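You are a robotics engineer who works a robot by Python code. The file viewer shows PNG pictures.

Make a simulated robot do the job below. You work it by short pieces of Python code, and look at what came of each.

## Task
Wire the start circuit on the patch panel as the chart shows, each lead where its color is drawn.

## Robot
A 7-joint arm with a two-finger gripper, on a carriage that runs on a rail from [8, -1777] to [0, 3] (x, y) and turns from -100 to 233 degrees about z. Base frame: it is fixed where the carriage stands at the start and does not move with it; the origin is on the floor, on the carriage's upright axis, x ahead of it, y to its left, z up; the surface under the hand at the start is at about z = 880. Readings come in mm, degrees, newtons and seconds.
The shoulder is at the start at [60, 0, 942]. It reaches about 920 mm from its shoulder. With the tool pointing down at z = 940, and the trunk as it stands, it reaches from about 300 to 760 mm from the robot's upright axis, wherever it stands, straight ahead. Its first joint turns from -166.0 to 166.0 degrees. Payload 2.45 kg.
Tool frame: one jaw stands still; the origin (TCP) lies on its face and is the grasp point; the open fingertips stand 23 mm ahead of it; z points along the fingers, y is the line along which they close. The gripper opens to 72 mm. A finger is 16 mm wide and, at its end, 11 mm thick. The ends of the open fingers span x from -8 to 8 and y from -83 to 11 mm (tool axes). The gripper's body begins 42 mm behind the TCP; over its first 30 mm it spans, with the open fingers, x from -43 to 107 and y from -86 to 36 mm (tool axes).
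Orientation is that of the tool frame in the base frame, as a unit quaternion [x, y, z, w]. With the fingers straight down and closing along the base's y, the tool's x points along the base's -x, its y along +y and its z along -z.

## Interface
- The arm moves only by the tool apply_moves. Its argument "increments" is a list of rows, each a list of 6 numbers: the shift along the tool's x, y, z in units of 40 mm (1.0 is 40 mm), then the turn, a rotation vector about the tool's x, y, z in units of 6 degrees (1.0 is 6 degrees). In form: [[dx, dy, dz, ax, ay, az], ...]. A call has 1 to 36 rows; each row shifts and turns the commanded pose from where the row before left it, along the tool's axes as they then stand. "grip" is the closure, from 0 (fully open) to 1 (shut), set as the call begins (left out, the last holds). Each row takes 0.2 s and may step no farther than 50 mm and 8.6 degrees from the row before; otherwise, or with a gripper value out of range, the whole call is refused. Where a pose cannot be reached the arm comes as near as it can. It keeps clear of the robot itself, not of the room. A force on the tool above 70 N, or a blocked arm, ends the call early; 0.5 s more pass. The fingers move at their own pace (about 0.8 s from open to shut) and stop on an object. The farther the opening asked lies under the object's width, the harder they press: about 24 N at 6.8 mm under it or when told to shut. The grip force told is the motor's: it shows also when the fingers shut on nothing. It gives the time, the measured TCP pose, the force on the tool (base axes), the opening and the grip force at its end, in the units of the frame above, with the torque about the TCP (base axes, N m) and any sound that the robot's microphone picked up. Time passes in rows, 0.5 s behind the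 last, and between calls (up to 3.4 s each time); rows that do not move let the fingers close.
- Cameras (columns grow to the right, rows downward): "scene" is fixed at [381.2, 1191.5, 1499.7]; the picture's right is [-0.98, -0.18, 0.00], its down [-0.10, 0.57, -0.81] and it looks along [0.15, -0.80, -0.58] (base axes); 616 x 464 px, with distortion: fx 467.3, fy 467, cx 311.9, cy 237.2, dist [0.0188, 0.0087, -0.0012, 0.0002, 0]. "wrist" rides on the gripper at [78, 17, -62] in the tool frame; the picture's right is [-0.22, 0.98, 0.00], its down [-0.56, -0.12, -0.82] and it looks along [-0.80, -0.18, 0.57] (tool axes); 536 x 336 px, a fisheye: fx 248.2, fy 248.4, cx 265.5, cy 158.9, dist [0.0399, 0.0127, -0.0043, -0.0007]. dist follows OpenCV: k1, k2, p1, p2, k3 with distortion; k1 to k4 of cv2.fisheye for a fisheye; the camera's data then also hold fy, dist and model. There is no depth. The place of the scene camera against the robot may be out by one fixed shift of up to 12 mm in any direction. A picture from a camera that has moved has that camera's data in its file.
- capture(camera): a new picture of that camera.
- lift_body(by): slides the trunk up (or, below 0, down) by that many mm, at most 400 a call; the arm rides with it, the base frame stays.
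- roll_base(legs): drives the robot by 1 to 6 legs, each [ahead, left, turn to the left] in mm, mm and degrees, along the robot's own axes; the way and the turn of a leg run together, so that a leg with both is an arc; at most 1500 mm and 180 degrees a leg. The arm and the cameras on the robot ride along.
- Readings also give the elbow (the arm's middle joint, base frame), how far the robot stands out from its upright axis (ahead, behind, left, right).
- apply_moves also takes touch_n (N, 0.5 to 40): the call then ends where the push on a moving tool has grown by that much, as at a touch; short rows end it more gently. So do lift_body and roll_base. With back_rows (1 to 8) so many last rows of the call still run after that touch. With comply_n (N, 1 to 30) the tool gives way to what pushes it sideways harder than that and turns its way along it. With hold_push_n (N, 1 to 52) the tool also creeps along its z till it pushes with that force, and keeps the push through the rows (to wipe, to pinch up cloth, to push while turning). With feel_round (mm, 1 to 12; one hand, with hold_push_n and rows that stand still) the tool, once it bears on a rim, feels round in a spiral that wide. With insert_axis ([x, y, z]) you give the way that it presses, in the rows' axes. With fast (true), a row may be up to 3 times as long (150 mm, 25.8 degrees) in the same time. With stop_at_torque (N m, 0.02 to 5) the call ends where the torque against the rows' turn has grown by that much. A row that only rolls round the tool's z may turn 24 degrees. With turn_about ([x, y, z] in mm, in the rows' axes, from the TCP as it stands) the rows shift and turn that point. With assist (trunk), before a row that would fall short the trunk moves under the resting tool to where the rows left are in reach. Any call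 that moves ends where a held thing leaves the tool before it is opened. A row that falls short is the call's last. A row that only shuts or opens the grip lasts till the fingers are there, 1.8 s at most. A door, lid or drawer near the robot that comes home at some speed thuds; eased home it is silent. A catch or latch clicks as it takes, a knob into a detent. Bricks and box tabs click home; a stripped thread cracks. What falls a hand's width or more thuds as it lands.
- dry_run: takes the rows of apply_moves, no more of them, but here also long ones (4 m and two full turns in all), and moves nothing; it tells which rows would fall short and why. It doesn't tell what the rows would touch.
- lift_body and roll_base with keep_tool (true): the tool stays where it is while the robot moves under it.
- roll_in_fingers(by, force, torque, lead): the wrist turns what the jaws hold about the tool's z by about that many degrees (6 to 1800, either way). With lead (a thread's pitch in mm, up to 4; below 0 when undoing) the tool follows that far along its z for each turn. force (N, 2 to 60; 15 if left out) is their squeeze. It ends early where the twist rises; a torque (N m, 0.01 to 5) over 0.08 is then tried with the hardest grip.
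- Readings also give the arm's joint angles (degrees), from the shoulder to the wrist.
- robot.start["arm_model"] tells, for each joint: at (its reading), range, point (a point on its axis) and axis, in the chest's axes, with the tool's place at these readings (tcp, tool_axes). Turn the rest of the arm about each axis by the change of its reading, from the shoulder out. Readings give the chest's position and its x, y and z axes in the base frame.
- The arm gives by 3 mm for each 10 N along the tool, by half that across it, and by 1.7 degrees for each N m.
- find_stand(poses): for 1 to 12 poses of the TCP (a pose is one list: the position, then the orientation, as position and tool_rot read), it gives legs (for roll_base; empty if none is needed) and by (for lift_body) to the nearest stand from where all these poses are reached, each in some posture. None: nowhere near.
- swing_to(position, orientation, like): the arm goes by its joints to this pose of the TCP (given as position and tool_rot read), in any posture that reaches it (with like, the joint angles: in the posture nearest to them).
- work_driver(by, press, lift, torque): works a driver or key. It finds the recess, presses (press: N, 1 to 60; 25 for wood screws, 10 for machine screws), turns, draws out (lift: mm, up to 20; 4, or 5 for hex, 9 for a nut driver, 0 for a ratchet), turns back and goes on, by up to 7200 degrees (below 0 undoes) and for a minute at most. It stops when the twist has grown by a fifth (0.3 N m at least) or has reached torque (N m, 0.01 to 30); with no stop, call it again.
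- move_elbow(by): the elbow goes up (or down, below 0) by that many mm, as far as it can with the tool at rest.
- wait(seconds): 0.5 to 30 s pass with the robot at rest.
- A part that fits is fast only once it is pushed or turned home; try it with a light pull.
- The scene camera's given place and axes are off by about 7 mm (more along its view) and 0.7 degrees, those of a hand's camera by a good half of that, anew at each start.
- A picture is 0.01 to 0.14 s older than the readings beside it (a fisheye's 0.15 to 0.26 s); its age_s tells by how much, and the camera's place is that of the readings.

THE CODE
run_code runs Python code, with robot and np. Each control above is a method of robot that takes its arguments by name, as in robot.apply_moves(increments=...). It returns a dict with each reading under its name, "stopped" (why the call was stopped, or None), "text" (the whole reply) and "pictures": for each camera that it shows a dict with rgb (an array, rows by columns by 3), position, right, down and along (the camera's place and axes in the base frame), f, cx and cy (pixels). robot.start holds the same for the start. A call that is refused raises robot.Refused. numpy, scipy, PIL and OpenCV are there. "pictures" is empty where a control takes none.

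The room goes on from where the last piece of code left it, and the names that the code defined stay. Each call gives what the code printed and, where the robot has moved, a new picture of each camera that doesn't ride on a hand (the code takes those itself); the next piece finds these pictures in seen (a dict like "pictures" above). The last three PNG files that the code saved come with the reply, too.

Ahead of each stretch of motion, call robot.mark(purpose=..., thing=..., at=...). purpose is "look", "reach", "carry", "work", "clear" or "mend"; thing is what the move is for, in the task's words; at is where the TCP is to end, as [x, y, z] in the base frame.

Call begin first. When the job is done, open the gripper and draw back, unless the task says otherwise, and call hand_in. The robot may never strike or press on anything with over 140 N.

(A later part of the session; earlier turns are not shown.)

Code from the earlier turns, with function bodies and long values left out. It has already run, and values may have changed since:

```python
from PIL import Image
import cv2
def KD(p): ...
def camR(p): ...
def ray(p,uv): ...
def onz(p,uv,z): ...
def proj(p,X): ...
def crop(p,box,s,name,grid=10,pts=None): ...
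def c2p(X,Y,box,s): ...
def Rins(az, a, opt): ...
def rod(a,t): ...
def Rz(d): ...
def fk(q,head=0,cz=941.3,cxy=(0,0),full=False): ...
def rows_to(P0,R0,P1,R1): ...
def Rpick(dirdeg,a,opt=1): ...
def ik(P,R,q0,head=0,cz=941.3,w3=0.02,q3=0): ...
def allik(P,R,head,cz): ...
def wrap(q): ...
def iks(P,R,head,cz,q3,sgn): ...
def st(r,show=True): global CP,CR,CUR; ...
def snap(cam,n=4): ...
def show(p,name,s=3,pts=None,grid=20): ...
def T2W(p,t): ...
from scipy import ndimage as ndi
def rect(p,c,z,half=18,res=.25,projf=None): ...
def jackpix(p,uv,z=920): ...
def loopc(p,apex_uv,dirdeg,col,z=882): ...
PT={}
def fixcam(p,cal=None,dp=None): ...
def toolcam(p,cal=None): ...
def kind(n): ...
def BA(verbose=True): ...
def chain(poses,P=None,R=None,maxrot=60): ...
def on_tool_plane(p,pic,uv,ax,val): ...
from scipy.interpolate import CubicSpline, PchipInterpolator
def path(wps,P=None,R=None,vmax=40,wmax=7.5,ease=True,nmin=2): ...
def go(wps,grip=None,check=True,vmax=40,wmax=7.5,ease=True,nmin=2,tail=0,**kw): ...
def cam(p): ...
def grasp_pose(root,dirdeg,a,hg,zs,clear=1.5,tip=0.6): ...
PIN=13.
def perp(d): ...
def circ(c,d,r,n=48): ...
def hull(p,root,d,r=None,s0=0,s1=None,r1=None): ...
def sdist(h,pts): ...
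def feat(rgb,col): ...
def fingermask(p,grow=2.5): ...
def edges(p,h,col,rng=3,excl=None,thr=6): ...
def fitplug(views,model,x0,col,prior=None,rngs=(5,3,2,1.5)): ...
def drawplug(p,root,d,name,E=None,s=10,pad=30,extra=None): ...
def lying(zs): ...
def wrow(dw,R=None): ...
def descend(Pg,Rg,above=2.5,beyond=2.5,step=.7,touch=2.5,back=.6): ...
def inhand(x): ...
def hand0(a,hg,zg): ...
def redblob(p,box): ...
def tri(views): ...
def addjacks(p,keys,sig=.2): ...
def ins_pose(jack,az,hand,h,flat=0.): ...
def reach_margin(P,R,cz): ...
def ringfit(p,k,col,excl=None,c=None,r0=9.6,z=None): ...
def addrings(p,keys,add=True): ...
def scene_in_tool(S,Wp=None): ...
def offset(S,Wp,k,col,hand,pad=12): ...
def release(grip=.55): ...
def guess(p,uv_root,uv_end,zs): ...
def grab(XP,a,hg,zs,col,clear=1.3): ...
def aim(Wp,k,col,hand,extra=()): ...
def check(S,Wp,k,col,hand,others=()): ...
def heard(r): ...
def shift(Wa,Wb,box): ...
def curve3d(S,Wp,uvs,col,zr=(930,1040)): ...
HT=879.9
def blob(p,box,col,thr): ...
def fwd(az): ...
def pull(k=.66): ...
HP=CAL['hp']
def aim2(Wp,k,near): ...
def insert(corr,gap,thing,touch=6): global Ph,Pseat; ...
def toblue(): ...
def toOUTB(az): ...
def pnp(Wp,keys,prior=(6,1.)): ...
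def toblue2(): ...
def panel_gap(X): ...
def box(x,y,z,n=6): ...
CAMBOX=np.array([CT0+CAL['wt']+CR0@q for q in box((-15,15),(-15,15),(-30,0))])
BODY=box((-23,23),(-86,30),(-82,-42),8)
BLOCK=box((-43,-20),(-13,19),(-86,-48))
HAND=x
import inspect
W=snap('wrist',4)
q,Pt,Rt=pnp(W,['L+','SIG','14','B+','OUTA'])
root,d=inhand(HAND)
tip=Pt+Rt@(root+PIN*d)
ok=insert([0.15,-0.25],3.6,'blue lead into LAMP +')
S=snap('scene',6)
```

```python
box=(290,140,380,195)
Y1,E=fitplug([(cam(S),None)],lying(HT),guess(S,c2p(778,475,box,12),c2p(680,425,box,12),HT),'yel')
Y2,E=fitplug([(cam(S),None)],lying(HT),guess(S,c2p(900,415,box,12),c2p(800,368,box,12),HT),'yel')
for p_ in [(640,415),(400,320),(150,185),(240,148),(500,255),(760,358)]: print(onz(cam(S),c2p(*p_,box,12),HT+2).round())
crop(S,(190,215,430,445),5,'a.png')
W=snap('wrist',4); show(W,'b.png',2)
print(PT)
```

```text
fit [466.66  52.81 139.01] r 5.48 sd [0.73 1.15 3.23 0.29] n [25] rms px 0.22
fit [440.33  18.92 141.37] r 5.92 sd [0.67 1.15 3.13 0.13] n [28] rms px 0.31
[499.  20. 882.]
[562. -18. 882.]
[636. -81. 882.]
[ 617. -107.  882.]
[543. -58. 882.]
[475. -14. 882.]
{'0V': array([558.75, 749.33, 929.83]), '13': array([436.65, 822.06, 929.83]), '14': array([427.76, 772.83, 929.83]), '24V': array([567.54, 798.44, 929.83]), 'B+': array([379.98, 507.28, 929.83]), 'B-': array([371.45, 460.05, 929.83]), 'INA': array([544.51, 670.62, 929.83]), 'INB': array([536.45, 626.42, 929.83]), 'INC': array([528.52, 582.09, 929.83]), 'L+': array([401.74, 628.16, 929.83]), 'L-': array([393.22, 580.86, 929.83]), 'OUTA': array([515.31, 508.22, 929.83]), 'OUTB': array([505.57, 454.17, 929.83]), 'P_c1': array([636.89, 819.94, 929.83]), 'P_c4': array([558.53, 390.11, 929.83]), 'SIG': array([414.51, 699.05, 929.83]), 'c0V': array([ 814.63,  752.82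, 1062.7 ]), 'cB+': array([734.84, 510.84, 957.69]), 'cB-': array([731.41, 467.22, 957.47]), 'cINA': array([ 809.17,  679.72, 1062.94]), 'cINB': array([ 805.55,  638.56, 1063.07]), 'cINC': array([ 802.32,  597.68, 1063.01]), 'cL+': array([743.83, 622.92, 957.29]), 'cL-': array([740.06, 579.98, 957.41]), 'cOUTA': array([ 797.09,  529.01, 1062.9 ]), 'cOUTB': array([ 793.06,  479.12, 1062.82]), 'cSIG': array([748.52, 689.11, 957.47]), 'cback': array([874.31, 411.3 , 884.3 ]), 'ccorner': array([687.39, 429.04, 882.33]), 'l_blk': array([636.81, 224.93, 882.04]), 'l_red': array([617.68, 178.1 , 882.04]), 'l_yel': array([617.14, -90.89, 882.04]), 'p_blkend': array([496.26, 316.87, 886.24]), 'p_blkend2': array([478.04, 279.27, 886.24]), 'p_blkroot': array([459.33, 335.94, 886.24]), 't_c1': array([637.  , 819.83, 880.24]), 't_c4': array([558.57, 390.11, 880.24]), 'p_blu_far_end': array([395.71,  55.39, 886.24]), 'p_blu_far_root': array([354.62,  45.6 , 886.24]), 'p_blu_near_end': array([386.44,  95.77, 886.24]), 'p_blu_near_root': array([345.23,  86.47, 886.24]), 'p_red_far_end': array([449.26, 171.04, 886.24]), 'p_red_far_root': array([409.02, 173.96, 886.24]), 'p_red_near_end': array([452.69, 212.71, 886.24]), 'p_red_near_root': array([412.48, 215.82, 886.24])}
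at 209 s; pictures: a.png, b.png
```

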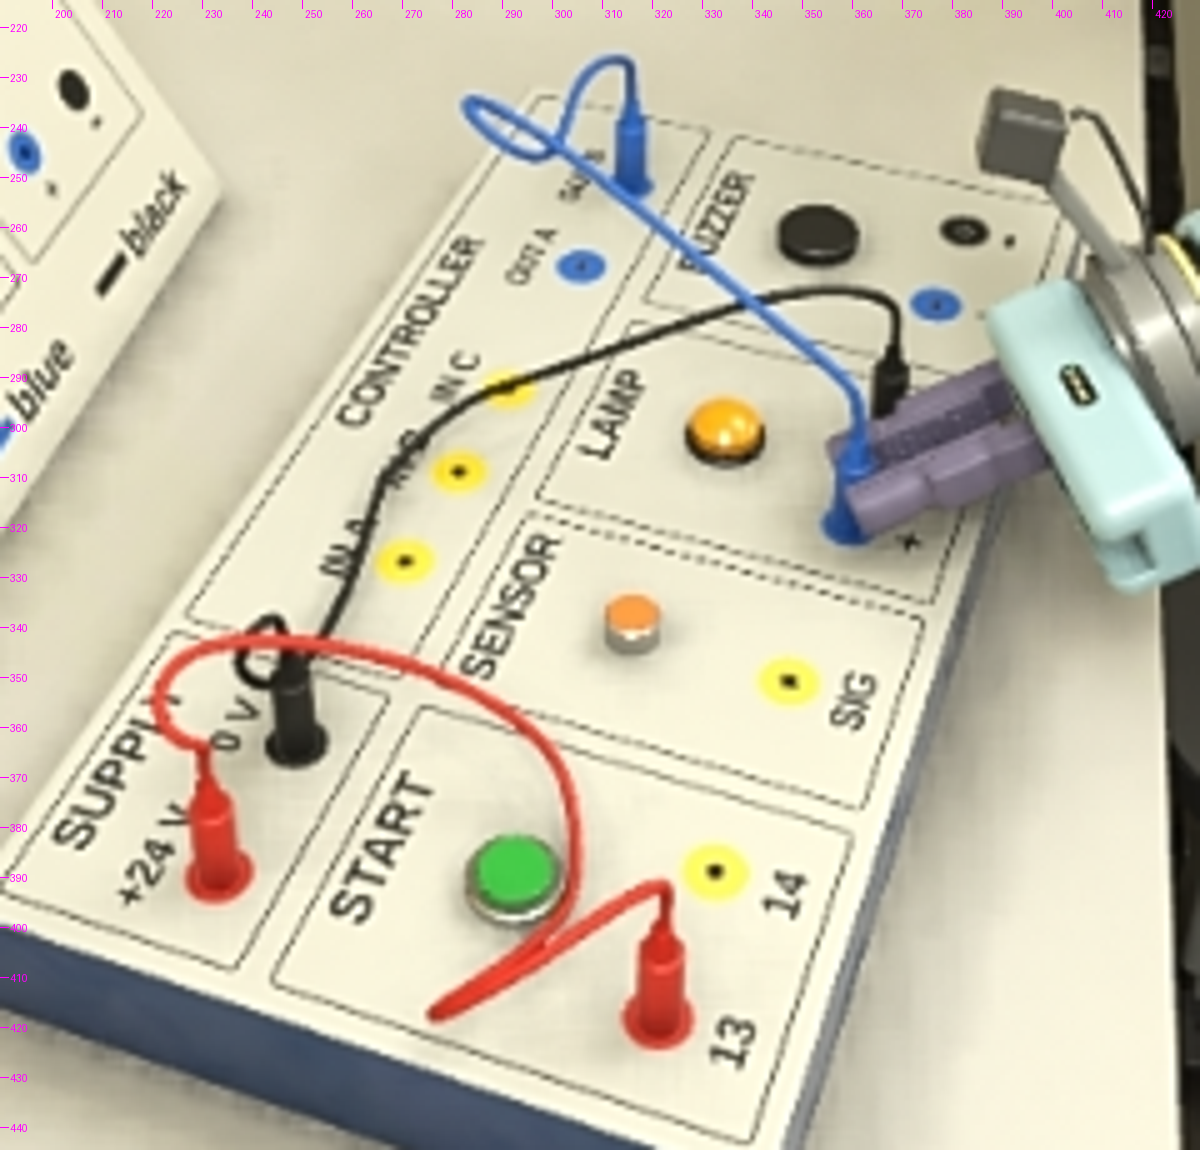

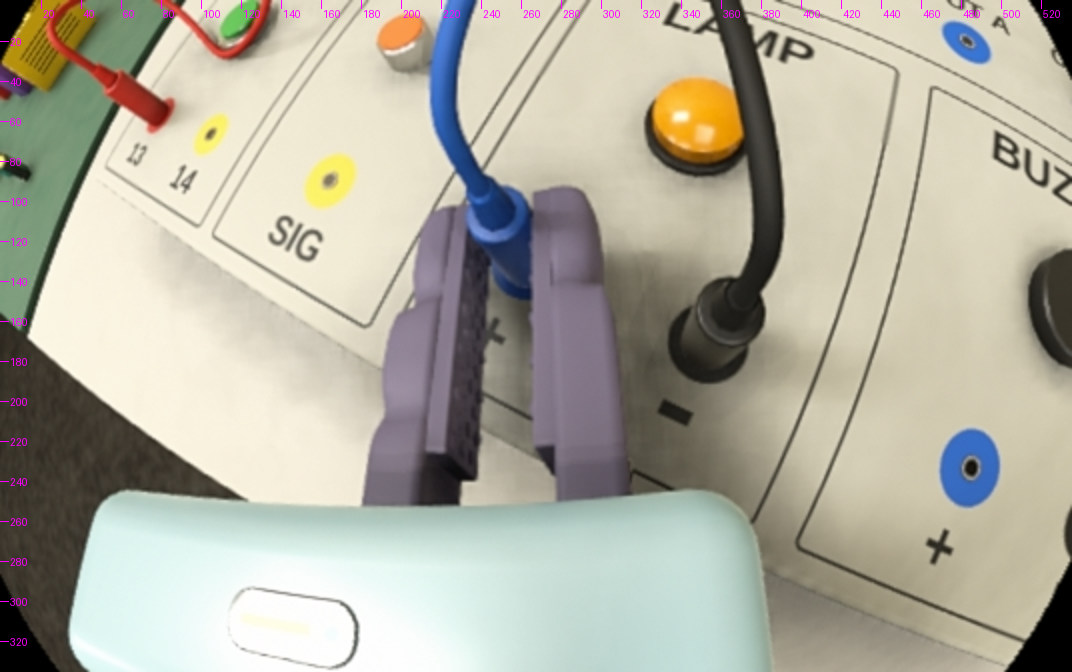

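```python
print('CAMBOX',CAMBOX.min(0),CAMBOX.max(0),'BODY',BODY.min(0),BODY.max(0),'BLOCK',BLOCK.min(0),BLOCK.max(0))
box=(190,215,430,445)
for p_ in [(850,375),(750,290),(650,215),(550,140),(470,102),(535,158),(615,60)]:
    print(p_,[onz(cam(S),c2p(*p_,box,5),z).round().tolist() for z in (935,970,1000,1020)])
Pg,Rg,zg=grasp_pose(Y1,141,23,23,HT); print(Pg)
for nm,(P,R) in dict(pick=(Pg,Rg),inb100=ins_pose(PT['INB'],100,hand0(23,23,zg),0),inb80=ins_pose(PT['INB'],80,hand0(23,23,zg),0),j14=ins_pose(PT['14'],45,hand0(23,23,zg),0)).items():
    print(nm,P,reach_margin(P,R,1011))
    for sgn in (1,-1):
        for q3 in (-80,-40,0,40,80):
            q,e=iks(P,R,53.7,1011,q3,sgn)
            if q is not None: print('   ',sgn,q3,q.round())
print([ (j['range']) for j in robot.start['arm_model']['joints']] if 'joints' in robot.start['arm_model'] else robot.start['arm_model'])
```

```text
CAMBOX [ 61.51  -1.47 -85.71] [108.83  36.94 -43.89] BODY [-23. -86. -82.] [ 23.  30. -42.] BLOCK [-43. -13. -86.] [-20.  19. -48.]
(850, 375) [[408.0, 558.0, 935.0], [407.0, 598.0, 970.0], [406.0, 632.0, 1000.0], [405.0, 655.0, 1020.0]]
(750, 290) [[449.0, 517.0, 935.0], [446.0, 559.0, 970.0], [442.0, 596.0, 1000.0], [440.0, 620.0, 1020.0]]
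(650, 215) [[494.0, 478.0, 935.0], [487.0, 523.0, 970.0], [481.0, 561.0, 1000.0], [478.0, 587.0, 1020.0]]
(550, 140) [[542.0, 436.0, 935.0], [532.0, 483.0, 970.0], [524.0, 524.0, 1000.0], [519.0, 551.0, 1020.0]]
(470, 102) [[580.0, 415.0, 935.0], [568.0, 464.0, 970.0], [558.0, 506.0, 1000.0], [551.0, 534.0, 1020.0]]
(535, 158) [[545.0, 449.0, 935.0], [536.0, 496.0, 970.0], [527.0, 536.0, 1000.0], [522.0, 562.0, 1020.0]]
(615, 60) [[526.0, 374.0, 935.0], [517.0, 425.0, 970.0], [510.0, 469.0, 1000.0], [505.0, 498.0, 1020.0]]
[486.05  27.46 904.8 ]
pick [486.05  27.46 904.8 ] 220.4687602569395
    1 -80 [ -75.  -90.  -80.  104. -107.  122. -127.]
    1 -40 [ 34.  45. -40. 104.  15.  81. 155.]
    1 0 [  61.   38.    0.  104.   -5.   68. -177.]
    1 40 [  88.   45.   40.  104.  -34.   69. -149.]
    1 80 [ 105.   71.   80.  104.  -78.   94. -126.]
    -1 -80 [  17.   71.  -80.  104.  -75. -120.   17.]
    -1 -40 [  34.   45.  -40.  104. -118.  -81.   22.]
    -1 0 [  61.   38.    0.  104. -147.  -68.   41.]
    -1 40 [  88.   45.   40.  104. -176.  -69.   68.]
    -1 80 [-163.  -90.   80.  104.  -21. -174.   51.]
inb100 [545.34 608.8  960.86] 65.06784463879285
    1 -80 [ -9.  83. -80.  61. 107. 116.  44.]
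    1 -40 [  0.  67. -40.  61.  85.  91.  41.]
    1 0 [17. 61.  0. 61. 64. 66. 47.]
    1 40 [34. 67. 40. 61. 32. 45. 66.]
    1 80 [ 44.  83.  80.  61. -33.  40. 106.]
    -1 -80 [  -9.   83.  -80.   61.    4. -116.  -59.]
    -1 -40 [  0.  67. -40.  61. -41. -91. -85.]
    -1 0 [ 17.  61.   0.  61. -80. -66. -96.]
    -1 40 [  34.   67.   40.   61. -125.  -45.  -90.]
    -1 80 [ 44.  83.  80.  61. 167. -40. -53.]
inb80 [538.78 606.82 960.86] 117.19929021181485
    1 -80 [-20.  81. -80.  78. 117.  97.  56.]
    1 -40 [ -7.  60. -40.  78. 104.  70.  44.]
    1 0 [14. 54.  0. 78. 95. 45. 39.]
    1 40 [35. 60. 40. 78. 84. 18. 40.]
    1 80 [  48.   81.   80.   78.  -93.   18. -175.]
    -1 -80 [-20.  81. -80.  78.  -4. -97. -65.]
    -1 -40 [ -7.  60. -40.  78. -38. -70. -97.]
    -1 0 [  14.   54.    0.   78.  -62.  -45. -118.]
    -1 40 [  35.   60.   40.   78.  -88.  -18. -131.]
    -1 80 [ 48.  81.  80.  78.  96. -18.  14.]
j14 [418.43 755.43 960.86] 88.03093458015178
    1 -80 [-42.  82. -80.  69. 115.  27. 126.]
    1 -40 [ -31.   64.  -40.   69. -170.    8.   25.]
    1 0 [ -12.   58.    0.   69. -129.   26.  -54.]
    1 40 [   7.   64.   40.   69. -141.   47.  -84.]
    1 80 [  18.   82.   80.   69. -165.   69. -116.]
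    -1 -80 [-42.  82. -80.  69. -51. -27. -41.]
    -1 -40 [ -31.   64.  -40.   69.   14.   -8. -151.]
    -1 0 [-12.  58.   0.  69.  65. -26. 139.]
    -1 40 [  7.  64.  40.  69.  63. -48. 121.]
    -1 80 [ 18.  82.  80.  69.  53. -69. 102.]
{'at': [-3.24, 10.74, -12.29, 79.27, -33.16, 109.81, -44.27], 'range': [[-164.0, 164.0], [-84.0, 118.0], [-147.0, 147.0], [2.0, 147.0], [-164.0, 164.0], [-164.0, 164.0], [-172.0, 172.0]], 'point': [[60.0, 0.0, -168.4], [60.0, 0.0, 0.0], [82.7, 1.3, 119.6], [172.7, -1.8, 391.8], [275.2, -16.2, 430.5], [493.0, -50.0, 431.3], [493.0, -50.0, 361.3]], 'axis': [[0.0, 0.0, -1.0], [-0.0564, 0.9984, 0.0], [0.1861, 0.0105, 0.9825], [0.1536, 0.9873, -0.0397], [0.9881, -0.1535, 0.004], [0.6045, 0.62, -0.5001], [0.0, 0.0001, -1.0]], 'slides': [False, False, False, False, False, False, False], 'tcp': [493.0, -50.0, 249.7], 'tool_axes': [[-1.0, 0.0001, 0.0], [0.0001, 1.0, 0.0001], [0.0, 0.0001, -1.0]]}
at 209 s; pictures: none, as the robot has not moved
```

```python
for a in (23,26,28,30,33):
    Pg,Rg,zg=grasp_pose(Y1,141,a,23,HT); print(a,'cam clearance',(Pg+CAMBOX@Rg.T)[:,2].min()-HT, 'body',(Pg+BODY@Rg.T)[:,2].min()-HT,hand0(a,23,zg))
Pg,Rg,zg=grasp_pose(Y1,141,26,23,HT)
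w1=(CP-CR[:,2]*42+[0,0,12],CR); w2=(np.array([335,560,1110.]),Rins(20,28,1))
for mid in ([ (np.array([420,300,1120.]),Rins(0,65,1)) ],[(np.array([420,300,1150.]),Rins(50,40,1)),(np.array([470,120,1100.]),Rins(20,85,1))],[(np.array([420,300,1150.]),Rins(-30,30,1))]):
    rows,poses=path([w1,w2]+mid+[(Pg+[0,0,80],Rg),(Pg+[0,0,20],Rg)],vmax=48,wmax=8.4)
    t=robot.dry_run(increments=rows if len(rows)<=36 else chain(poses[1::2]+[poses[-1]])); print(len(rows),t['text']); print({k:v for k,v in t.items() if k not in('text','pictures')})
```

```text
23 cam clearance 32.15213135750446 body 54.57184854706941 [np.float64(-21.17161162940613), np.float64(29.516268446941538), 23, -5.7]
26 cam clearance 27.0397974497439 body 52.44604580760972 [np.float64(-20.67226306488084), np.float64(30.97634660610965), 26, -5.7]
28 cam clearance 23.590440357611442 body 50.94952009404187 [np.float64(-20.30779463575532), np.float64(31.935643123646507), 28, -5.7]
30 cam clearance 20.113072955309008 body 49.391651245988555 [np.float64(-19.91858428704209), np.float64(32.88341924626904), 30, -5.7]
33 cam clearance 14.853778224589291 body 46.944001391227175 [np.float64(-19.289423062744753), np.float64(34.28319676961159), 33, -5.7]
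21 would fall short: row 16, 17, 18 (row 16: joint 5 at its end (1 is at the shoulder); short by 27.0 mm and 6.0 degrees; another posture of the arm reaches the last pose; with assist the robot looks for a place from which the rows are in reach)
{'stopped': None, 'would fall short': 'row 16, 17, 18 (row 16: joint 5 at its end (1 is at the shoulder); short by 27.0 mm and 6.0 degrees; another posture of the arm reaches the last pose; with assist the robot looks for a place from which the rows are in reach)'}
28 every row is in reach
{'stopped': None, 'every row is in reach': ''}
24 would fall short: row 20, 21 (row 20: joint 5 at its end (1 is at the shoulder); short by 18.0 mm and 6.0 degrees; another posture of the arm reaches the last pose; with assist the robot looks for a place from which the rows are in reach)
{'stopped': None, 'would fall short': 'row 20, 21 (row 20: joint 5 at its end (1 is at the shoulder); short by 18.0 mm and 6.0 degrees; another posture of the arm reaches the last pose; with assist the robot looks for a place from which the rows are in reach)'}
at 209 s; pictures: scene
```

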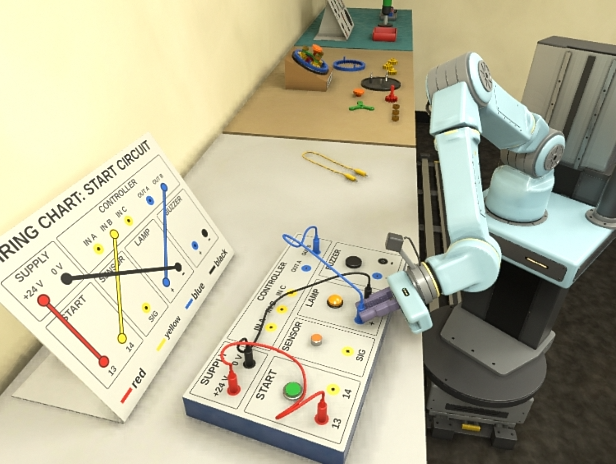

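```python
A_=27
Pg,Rg,zg=grasp_pose(Y1,141,A_,23,HT); H0=hand0(A_,23,zg)
Pi,Ri=ins_pose(PT['INB'],98,H0,0); print(Pi)
carry=[(Pg+[0,0,60],Rg),(np.array([560,120,1080.]),Rins(10,85,1)),(np.array([600,300,1150.]),Rins(70,45,1)),(np.array([560,540,1080.]),Rins(98,A_,1)),(Pi,Ri)]
def dr(wps,n=34,P=None,R=None):
    rows,poses=path(wps,vmax=48,wmax=8.4); k=np.unique(np.linspace(0,len(poses)-1,min(n,len(poses))).round().astype(int))
    t=robot.dry_run(increments=chain([poses[i] for i in k]))['text']; return len(rows),t[:170]
for az1,el1,az2,el2 in [(20,35,5,80),(25,35,10,80),(30,40,15,85),(35,40,15,85),(40,40,20,85),(30,30,20,70),(20,28,15,60)]:
    mid=[(np.array([410,300,1120.]),Rins(az1,el1,1)),(np.array([470,110,1080.]),Rins(az2,el2,1))]
    print(az1,el1,az2,el2,dr([w1,w2]+mid+[(Pg+[0,0,80],Rg),(Pg,Rg)]),dr([w1,w2]+mid+[(Pg+[0,0,80],Rg),(Pg,Rg)]+carry))
```

```text
[544.7  608.67 962.38]
20 35 5 80 (26, 'would fall short: row 20, 21, 22, 23 (row 20: joint 5 at its end (1 is at the shoulder); short by 9.0 mm and 6.0 degrees; another posture of the arm reaches the last pose') (51, 'would fall short: row 14, 15, 16, 18, 19, 20 (row 14: joint 5 at its end (1 is at the shoulder); short by 32.0 mm and 17.0 degrees; another posture of the arm reaches the')
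25 35 10 80 (26, 'would fall short: row 20, 21, 22, 23 (row 20: joint 5 at its end (1 is at the shoulder); short by 13.0 mm and 9.0 degrees; another posture of the arm reaches the last pos') (52, 'would fall short: row 13, 14, 15, 16, 17, 18, 19, 20, 21 (row 13: joint 5 at its end (1 is at the shoulder); short by 8.0 mm and 6.0 degrees; another posture of the arm r')
30 40 15 85 (26, 'would fall short: row 19, 20, 21, 22 (row 19: joint 5 at its end (1 is at the shoulder); short by 14.0 mm and 9.0 degrees; another posture of the arm reaches the last pos') (52, 'would fall short: row 13, 14, 15, 16, 17, 18, 19, 20, 21 (row 13: joint 5 at its end (1 is at the shoulder); short by 27.0 mm and 16.0 degrees; another posture of the arm')
35 40 15 85 (27, 'every row is in reach') (52, 'every row is in reach')
40 40 20 85 (27, 'every row is in reach') (53, 'every row is in reach')
30 30 20 70 (27, 'every row is in reach') (53, 'would fall short: row 14, 15, 16, 17, 18, 19, 20, 21 (row 14: joint 5 at its end (1 is at the shoulder); short by 5.0 mm and 5.0 degrees; another posture of the arm reach')
20 28 15 60 (27, 'every row is in reach') (53, 'every row is in reach')
at 209 s; pictures: scene
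```

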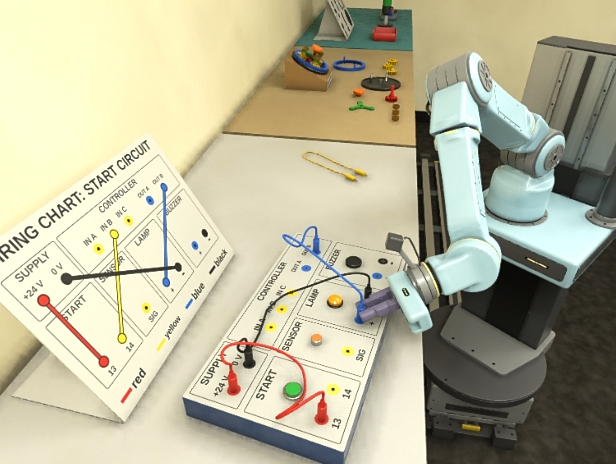

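```python
r=release(.66)
w1=(CP-CR[:,2]*42+[0,0,12],CR); w2=(np.array([345,560,1100.]),Rins(26,26,1))
r=go([w1,(np.array([338,592,1040.]),Rins(23,22,1)),w2],vmax=32)
W50=snap('wrist',4); S50=snap('scene',4); show(W50,'a.png',2.5); crop(S50,(190,215,430,445),5,'b.png')
```

```text
stopped None | P [ 344.4  560.6 1098.4] F [1.1, -0.1, -0.1] M [0.04, -0.01, -0.03] w 24.6 0.0 
 q [20.4, 33.2, 51.5, 107.7, 91.9, -73.4, 138.7] base [-1.2, 3.1, 53.7] chest [0.1, -0.7, 1011.6] t 211.4
 rows 7 err [-0.6  0.6 -1.6] [ 0.18 -0.21 -0.02]
Traceback (most recent call last):
  File "code93", line 4, in <module>
    W50=snap('wrist',4); S50=snap('scene',4); show(W50,'a.png',2.5); crop(S50,(190,215,430,445),5,'b.png')
                                              ~~~~^^^^^^^^^^^^^^^^^
  File "code8", line 13, in show
    h,w=p['rgb'].shape[:2]; crop(p,(0,0,w,h),s,name,grid=grid,pts=pts)
                            ~~~~^^^^^^^^^^^^^^^^^^^^^^^^^^^^^^^^^^^^^^
  File "code2", line 29, in crop
    im=Image.fromarray(rgb).crop(box).resize(((x1-x0)*s,(y1-y0)*s),Image.BICUBIC)
TypeError: 'float' object cannot be interpreted as an integer
at 211 s; pictures: scene
```

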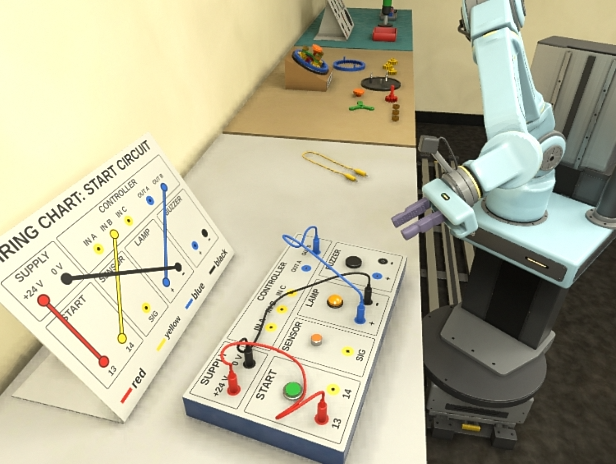

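```python
show(W50,'a.png',3); crop(S50,(190,215,430,445),5,'b.png')
```

```text
at 211 s; pictures: a.png, b.png
```

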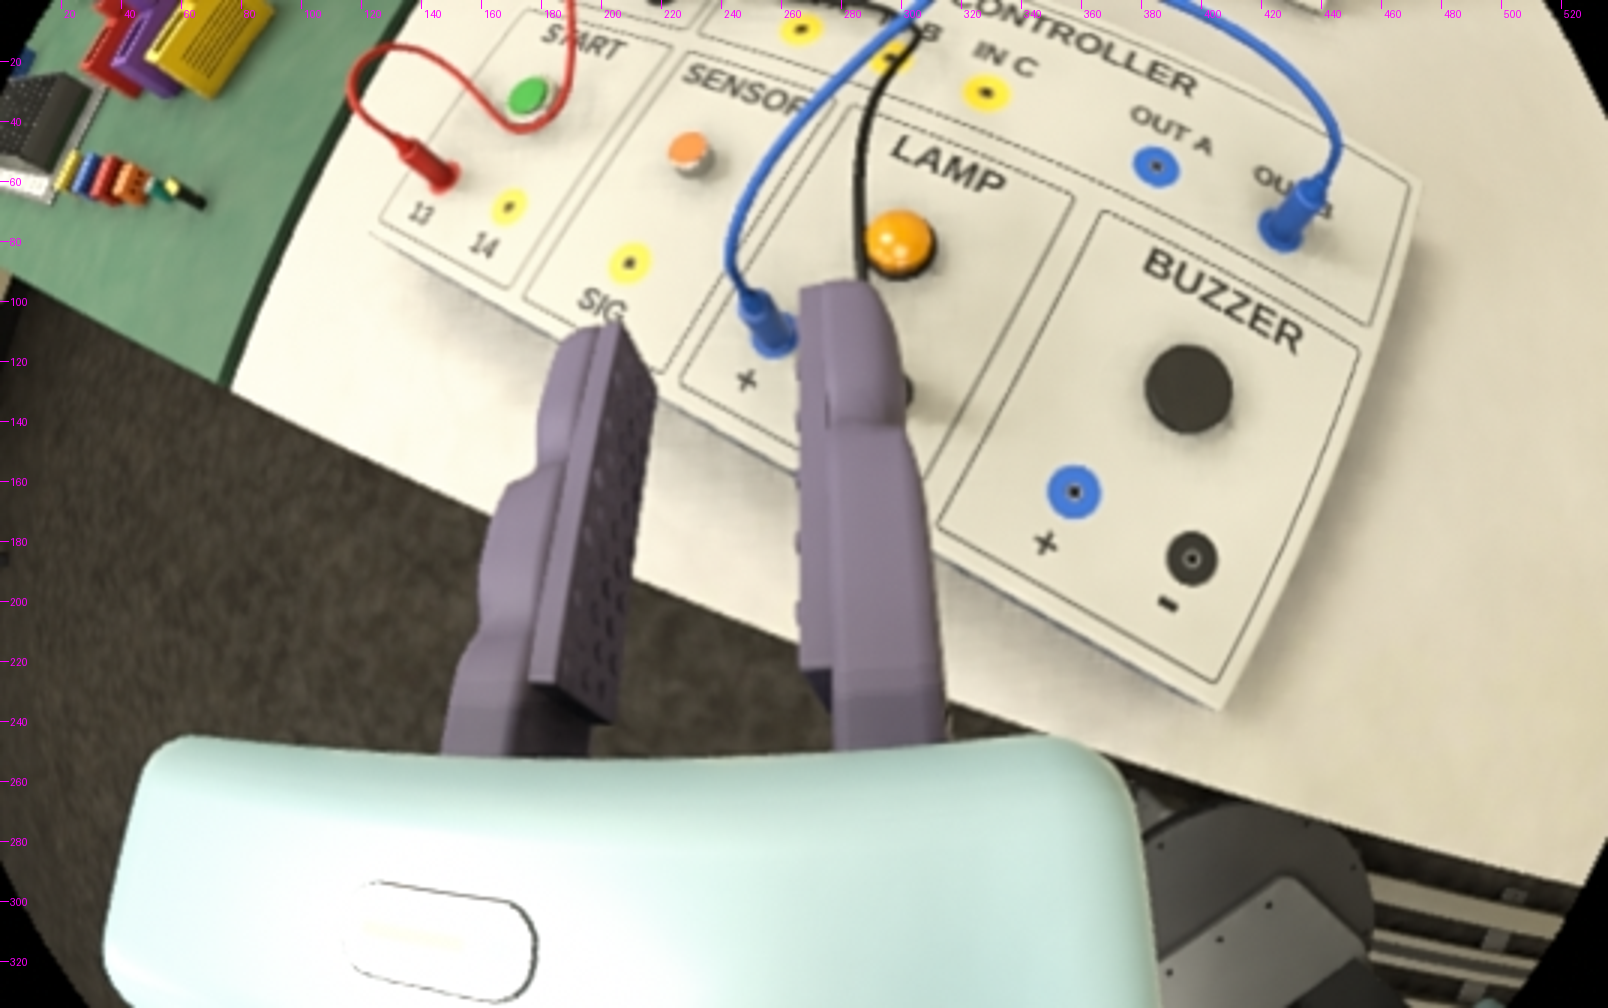

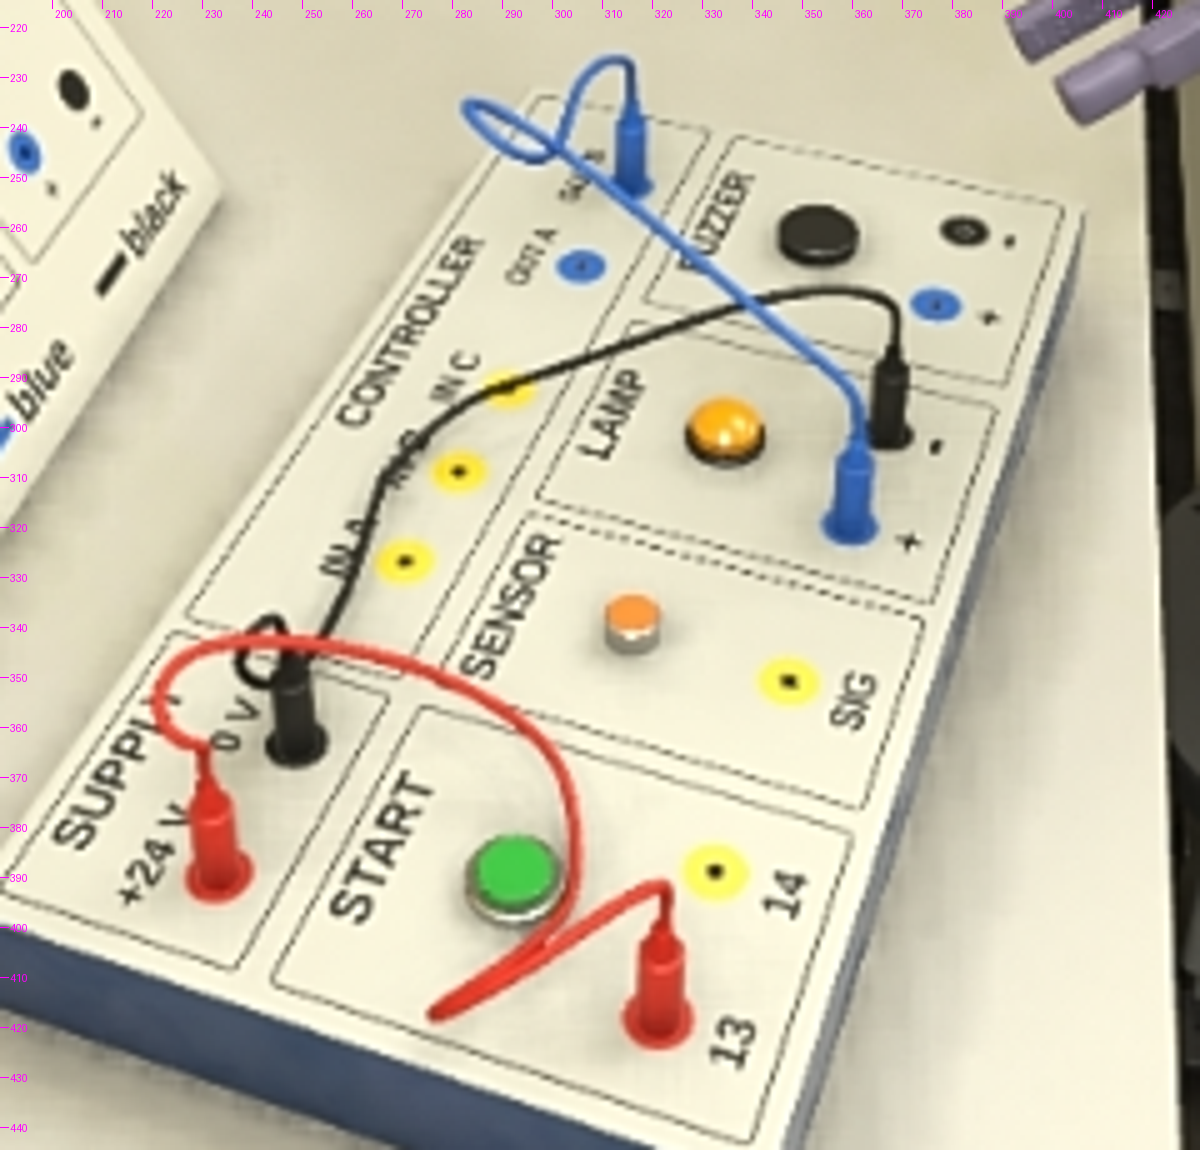

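```python
box=(190,215,430,445)
bl=[(860,420),(845,370),(800,330),(750,290),(700,252),(650,215),(600,178),(550,140),(500,110),(468,105),(495,145),(535,158),(565,120),(585,75),(618,60)]
bk=[(897,320),(850,290),(780,297),(700,325),(620,352),(540,378),(470,402),(420,442),(385,485),(365,545),(345,595),(322,640)]
print('blue'); curve3d(S50,W50,[c2p(*p,box,5) for p in bl],'blu',zr=(932,1060))
print('black'); curve3d(S50,W50,[c2p(*p,box,5) for p in bk],'blk',zr=(932,1060))
print([ (k,globals()[k]['P'].round(),) for k in ['W41','W42','W43','W44','W45','W46'] ])
ims=[np.array(crop(globals()[k],(0,0,536,336),1,None)) for k in ['W41','W42','W43','W44','W45','W46']]
Image.fromarray(np.vstack([np.hstack(ims[:3]),np.hstack(ims[3:])])).save('a.png')
```

```text
blue
[362. 298.] [[402.0, 623.0, 974.0]]
[358. 288.] [[408.0, 628.0, 998.0]]
[350. 280.] [[423.0, 623.0, 1008.0]]
[340. 272.] [[441.0, 615.0, 1016.0]]
[330. 265.] [[458.0, 605.0, 1022.0]]
[320. 258.] [[488.0, 515.0, 964.0], [477.0, 594.0, 1026.0]]
[310. 250.] []
[300. 242.] [[542.0, 437.0, 936.0]]
[290. 236.] []
[283. 236.] []
[288. 244.] [[546.0, 518.0, 990.0]]
[296. 246.] []
[302. 238.] [[534.0, 442.0, 950.0]]
[306. 230.] [[515.0, 502.0, 1014.0]]
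[313. 226.] [[510.0, 463.0, 996.0], [500.0, 519.0, 1034.0]]
black
[369. 278.] []
[360. 272.] []
[346. 274.] []
[330. 280.] []
[314. 285.] []
[298. 290.] []
[284. 295.] []
[274. 303.] []
[266. 312.] []
[262. 324.] []
[258. 334.] []
[254. 342.] []
[('W41', array([499., 435., 957.])), ('W42', array([498., 435., 959.])), ('W43', array([500., 302., 988.])), ('W44', array([487., 271., 925.])), ('W45', array([ 337.,  617., 1015.])), ('W46', array([387., 617., 976.]))]
at 211 s; pictures: a.png
```

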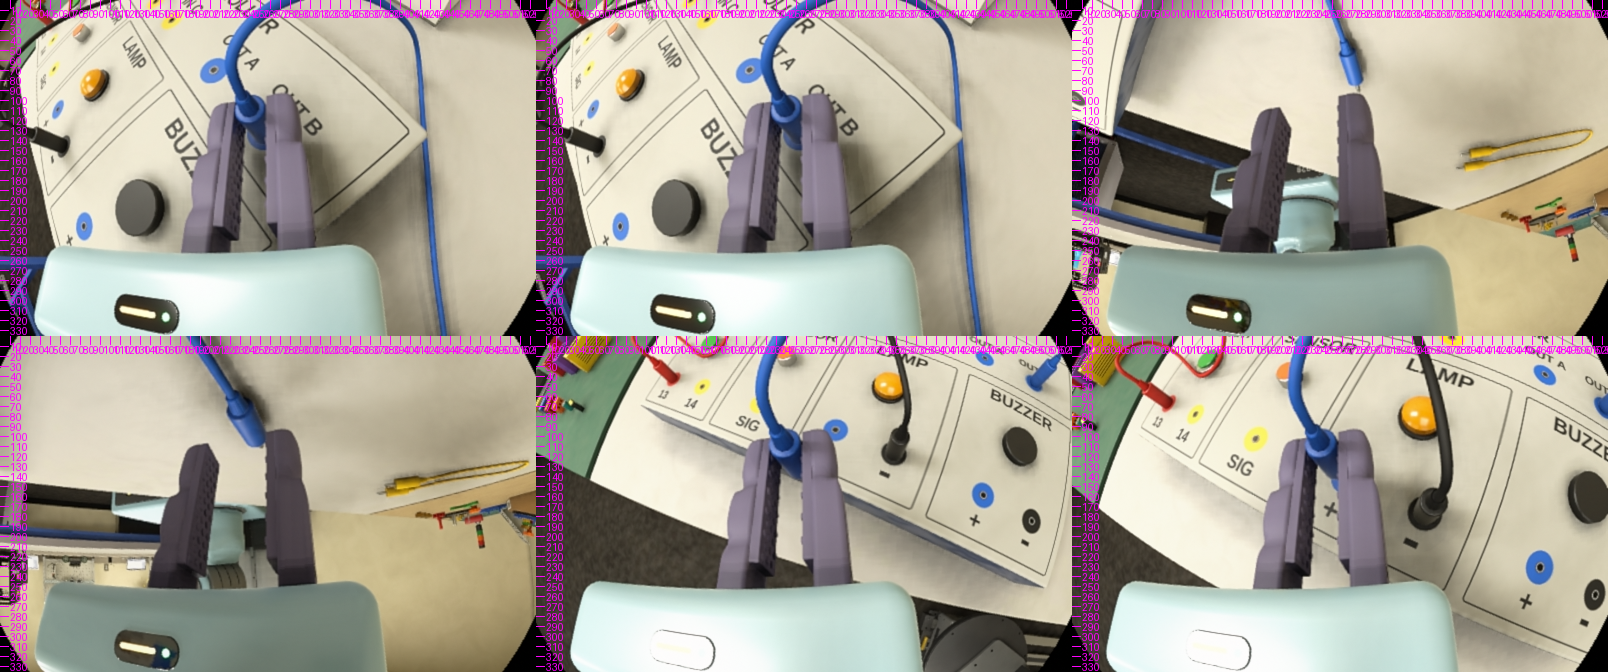

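```python
from scipy.signal import find_peaks
G=ndi.gaussian_filter(255-W50['rgb'].astype(float).max(2),.8); zs=np.arange(932,1040,.5); cW=fixcam(W50)
for p in bk:
    uv=c2p(*p,box,5); X=np.array([onz(cam(S50),uv,z) for z in zs]); q=proj(cW,X); v_=ndi.map_coordinates(G,[q[:,1],q[:,0]],order=1,cval=0)
    pk,_=find_peaks(v_,height=130,prominence=30); print(np.round(uv),[(X[i].round().tolist(),q[i].round().tolist()) for i in pk])
crop(W50,(220,0,380,100),9,'a.png')
```

```text
[369. 278.] [([393.0, 575.0, 977.0], [297.0, 119.0]), ([393.0, 615.0, 1010.0], [246.0, 94.0])]
[360. 272.] [([410.0, 587.0, 998.0], [287.0, 90.0])]
[346. 274.] [([432.0, 596.0, 998.0], [286.0, 65.0])]
[330. 280.] [([458.0, 604.0, 990.0], [287.0, 46.0])]
[314. 285.] [([484.0, 609.0, 978.0], [292.0, 31.0])]
[298. 290.] [([511.0, 611.0, 964.0], [299.0, 20.0])]
[284. 295.] [([535.0, 612.0, 950.0], [305.0, 12.0]), ([532.0, 624.0, 961.0], [294.0, 6.0]), ([530.0, 635.0, 972.0], [283.0, 0.0])]
[274. 303.] [([546.0, 639.0, 954.0], [287.0, 0.0])]
[266. 312.] [([556.0, 649.0, 942.0], [283.0, 0.0])]
[262. 324.] [([558.0, 672.0, 936.0], [268.0, 0.0])]
[258. 334.] []
[254. 342.] []
at 211 s; pictures: a.png
```

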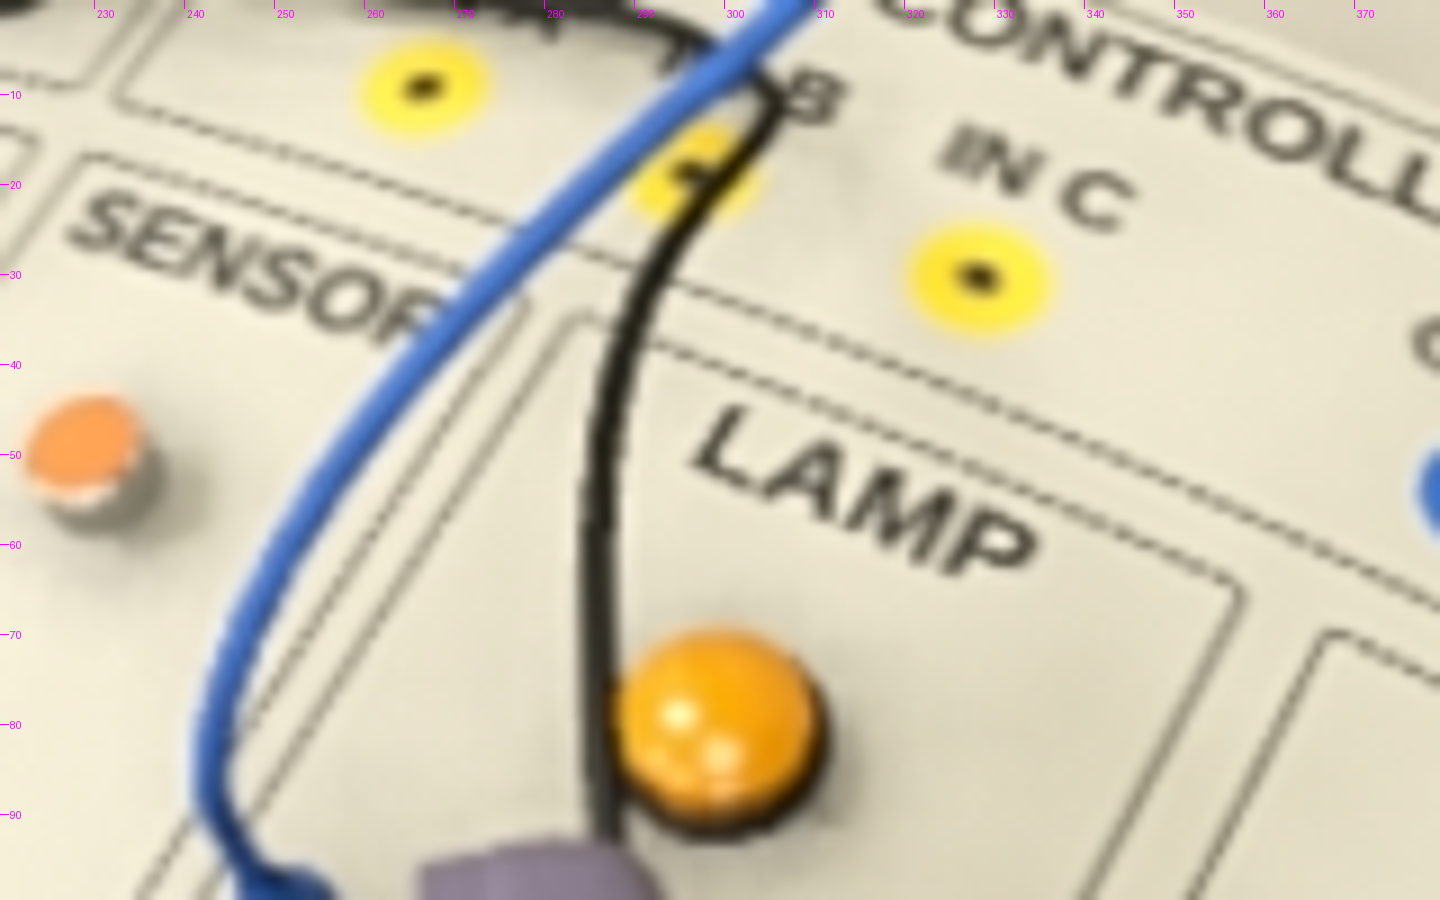

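```python
def dens(P,step=3):
    P=np.array(P,float); s=np.r_[0,np.cumsum(np.linalg.norm(np.diff(P,axis=0),axis=1))]; return CubicSpline(s,P)(np.arange(0,s[-1],step))
BLU=dens([(401.7,628,971),(403,628,985),(408,628,998),(423,623,1008),(441,615,1016),(458,605,1022),(477,594,1026),(515,570,1026),(545,540,1015),(552,515,990),(543,490,968),(527,472,980),(510,461,996),(505.6,454,971)])
BLK=dens([(393,581,971),(396,582,988),(410,587,998),(432,596,998),(458,604,990),(484,609,978),(511,611,964),(535,612,950),(552,625,941),(558,645,936),(560,670,933),(566,715,945),(570,740,985),(559,749,971)])
RED=dens([(567.5,798,971),(572,800,990),(578,815,1015),(545,815,1025),(495,800,1000),(466,790,960),(466,805,935),(485,860,955),(470,880,985),(440,835,995),(436.6,822,971)])
def plugpts(k): return np.array([PT[k]+[0,0,h] for h in np.arange(0,36,3.)])
PLUGS={k:plugpts(k) for k in ['L+','L-','0V','24V','13','OUTB']}
CT={'START':(483,789,20),'sensor':(466,689,11),'lamp':(449,594,19)}
def sdbox(X,lo,hi):
    c=(np.array(lo)+hi)/2;h=(np.array(hi)-lo)/2; q=np.abs(X-c)-h; return np.linalg.norm(np.maximum(q,0),axis=1)+np.minimum(q.max(1),0)
def sdhand(X,P,R,w=12):
    T=(X-P)@R
    fl=np.stack([np.hypot(T[:,0],T[:,1])-42,np.abs(T[:,2]+125)-45],1); fl=np.linalg.norm(np.maximum(fl,0),axis=1)+np.minimum(fl.max(1),0)
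    return dict(fing=np.minimum(sdbox(T,[-8,0,-42],[8,13,23]),sdbox(T,[-8,-w-13,-42],[8,-w,23])),body=sdbox(T,[-23,-86,-82],[23,30,-42]),block=sdbox(T,[-43,-13,-86],[-20,19,-48]),flange=fl,wrist=np.linalg.norm(T-[0,0,-181.6],axis=1)-60)
def clearance(P,R,w=12):
    o={}
    for nm,X,r in [('blu',BLU,2),('blk',BLK,2),('red',RED,2)]+[(k,x,6) for k,x in PLUGS.items()]+[(k,circ(np.array([x,y,HP+15]),np.array([0,0,1.]),r),0) for k,(x,y,r) in CT.items()]:
        d=sdhand(X,P,R,w); k=min(d,key=lambda k:d[k].min())
        if d[k].min()-r<30: o[nm]=(k,round(float(d[k].min()-r)))
    return o
for a in (27,31):
    _,_,zg=grasp_pose(Y1,141,a,23,HT)
    for az in (-35,-28,-22,-15,-8,90,100,110,118):
        P,R=ins_pose(PT['INB'],az,hand0(a,23,zg),0); print(a,az,'reach',round(reach_margin(P,R,1011)),clearance(P,R,24))
_,_,zg=grasp_pose(Y1,141,29,23,HT)
P,R=ins_pose(PT['INB'],-20,hand0(29,23,zg),0)
for sgn in (1,-1):
    for q3 in (-80,-40,0,40,80):
        q,e=iks(P,R,53.7,1011,q3,sgn)
        if q is not None: print('   ',sgn,q3,q.round())
im=np.array(crop(S50,box,5,None)).copy()
for C in (BLU,BLK,RED):
    for uv in proj(cam(S50),C): cv2.circle(im,(int((uv[0]+.5-box[0])*5),int((uv[1]+.5-box[1])*5)),2,(0,255,0),-1)
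Image.fromarray(im).save('a.png')
```

```text
27 -35 reach -29 {'blu': ('flange', 18), 'blk': ('fing', -2), '0V': ('body', 29), 'sensor': ('block', 2), 'lamp': ('body', 29)}
27 -28 reach -7 {'blu': ('flange', 7), 'blk': ('fing', -3), 'L+': ('flange', 24), 'sensor': ('block', 6), 'lamp': ('body', 22)}
27 -22 reach 12 {'blu': ('flange', -4), 'blk': ('fing', -4), 'L+': ('flange', 17), 'sensor': ('block', 14), 'lamp': ('body', 18)}
27 -15 reach 34 {'blu': ('flange', -17), 'blk': ('fing', -4), 'L+': ('flange', 9), 'sensor': ('body', 17), 'lamp': ('block', 11)}
27 -8 reach 55 {'blu': ('flange', -30), 'blk': ('body', -8), 'L+': ('flange', 5), 'sensor': ('body', 16), 'lamp': ('block', 2)}
27 90 reach 89 {'blu': ('flange', -18), 'blk': ('fing', -7), 'OUTB': ('wrist', 24), 'lamp': ('body', 23)}
27 100 reach 62 {'blu': ('flange', -19), 'blk': ('fing', -7)}
27 110 reach 32 {'blu': ('flange', -14), 'blk': ('fing', -6)}
27 118 reach 8 {'blu': ('body', -5), 'blk': ('fing', -7)}
31 -35 reach -29 {'blu': ('flange', 17), 'blk': ('fing', -2), '0V': ('body', 30), 'sensor': ('block', 7)}
31 -28 reach -7 {'blu': ('flange', 6), 'blk': ('fing', -3), 'L+': ('flange', 29), 'sensor': ('block', 10), 'lamp': ('body', 26)}
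31 -22 reach 11 {'blu': ('flange', -4), 'blk': ('fing', -4), 'L+': ('block', 22), 'sensor': ('block', 16), 'lamp': ('block', 22)}
31 -15 reach 32 {'blu': ('flange', -16), 'blk': ('fing', -4), 'L+': ('block', 14), 'sensor': ('body', 22), 'lamp': ('block', 13)}
31 -8 reach 52 {'blu': ('flange', -26), 'blk': ('body', -8), 'L+': ('flange', 13), 'sensor': ('body', 21), 'lamp': ('block', 7)}
31 90 reach 84 {'blu': ('flange', -15), 'blk': ('fing', -8), 'lamp': ('body', 26)}
31 100 reach 58 {'blu': ('flange', -16), 'blk': ('fing', -8)}
31 110 reach 30 {'blu': ('flange', -12), 'blk': ('fing', -7)}
31 118 reach 6 {'blu': ('body', -7), 'blk': ('fing', -7)}
    1 -80 [ -25.   84.  -80.   37.   -2.   77. -125.]
    1 -40 [ -19.   74.  -40.   37.  -46.   78. -110.]
    1 0 [  -9.   70.    0.   37.  -90.   89. -104.]
    1 40 [   2.   74.   40.   37. -134.  107. -110.]
    1 80 [   8.   84.   80.   37.  177.  125. -127.]
    -1 -80 [ -25.   84.  -80.   37. -138.  -77.   98.]
    -1 -40 [-19.  74. -40.  37. 177. -78. 114.]
    -1 0 [ -9.  70.   0.  37. 143. -89. 128.]
    -1 40 [   2.   74.   40.   37.  114. -107.  138.]
    -1 80 [   8.   84.   80.   37.   86. -125.  141.]
at 211 s; pictures: a.png
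```

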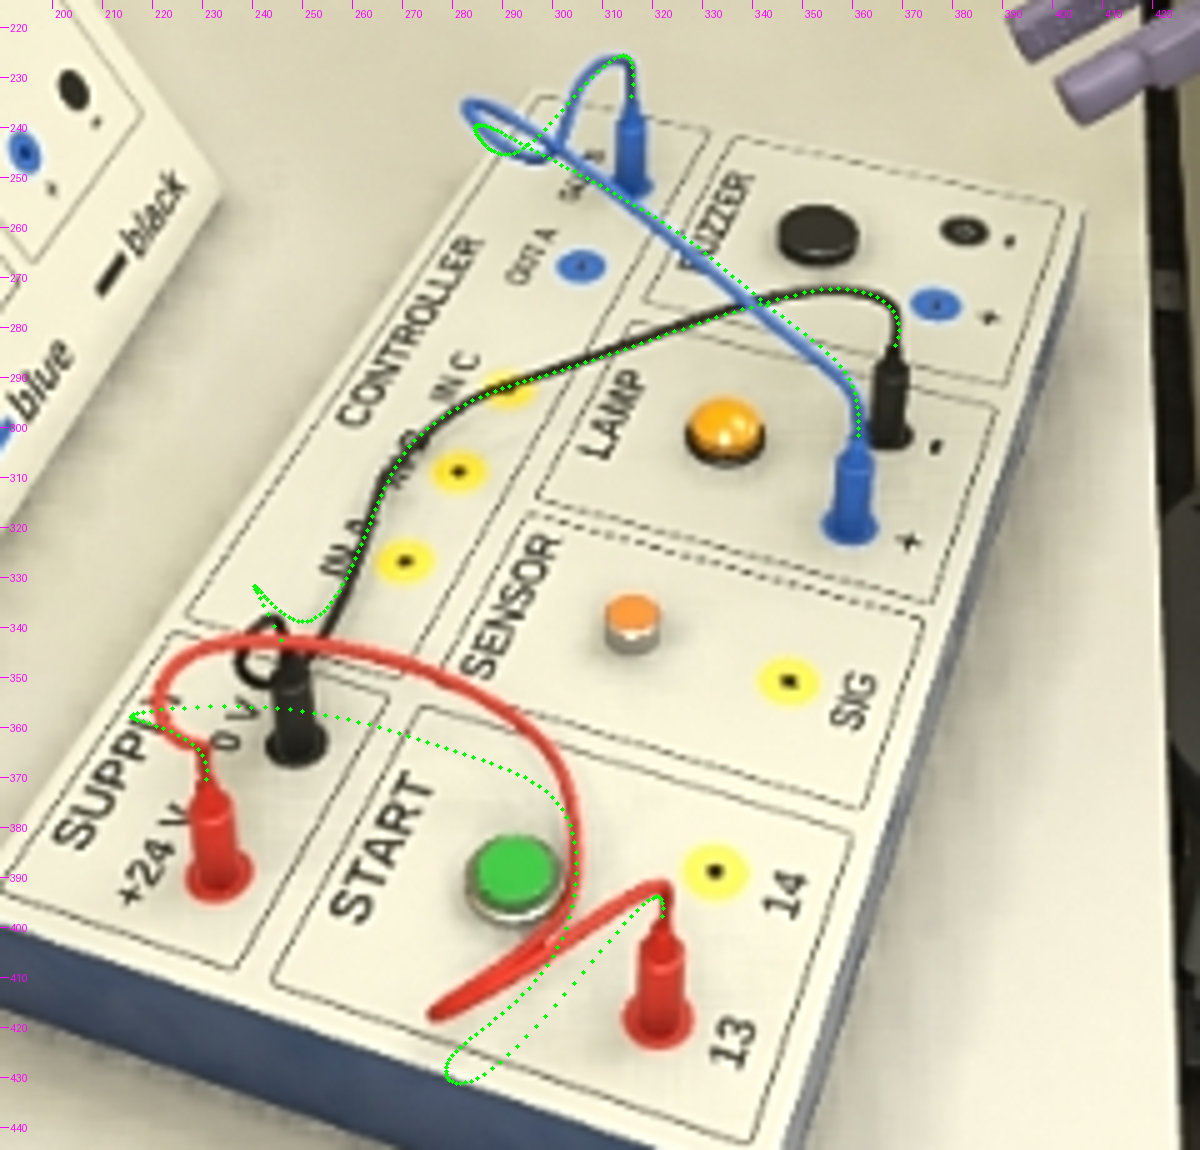

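```python
A_=29
Pg,Rg,zg=grasp_pose(Y1,141,A_,23,HT); H0=hand0(A_,23,zg)
Pi,Ri=ins_pose(PT['INB'],102,H0,0); print(Pg,Pi)
carry=[(Pg+[0,0,50],Rg),(np.array([540,40,1100.]),Rins(-15,92,1)),(np.array([610,150,1220.]),Rins(35,55,1)),(np.array([610,300,1220.]),Rins(75,35,1)),(np.array([590,520,1140.]),Rins(97,A_,1)),(Pi+[0,10,90],Ri),(Pi,Ri)]
for az1,el1,az2,el2 in [(28,28,15,60),(32,30,20,65),(35,32,22,68),(40,32,25,68),(45,35,25,70)]:
    mid=[(np.array([420,300,1105.]),Rins(az1,el1,1)),(np.array([478,120,1075.]),Rins(az2,el2,1))]
    print(az1,el1,az2,el2,dr(mid+[(Pg+[0,0,80],Rg),(Pg,Rg)]),dr(mid+[(Pg+[0,0,80],Rg),(Pg,Rg)]+carry,36))
```

```text
[487.82  26.02 904.49] [545.89 609.42 963.14]
28 28 15 60 (23, 'every row is in reach') (52, 'every row is in reach')
32 30 20 65 (23, 'every row is in reach') (52, 'every row is in reach')
35 32 22 68 (24, 'every row is in reach') (52, 'every row is in reach')
40 32 25 68 (24, 'every row is in reach') (52, 'every row is in reach')
45 35 25 70 (24, 'every row is in reach') (52, 'every row is in reach')
at 211 s; pictures: scene
```

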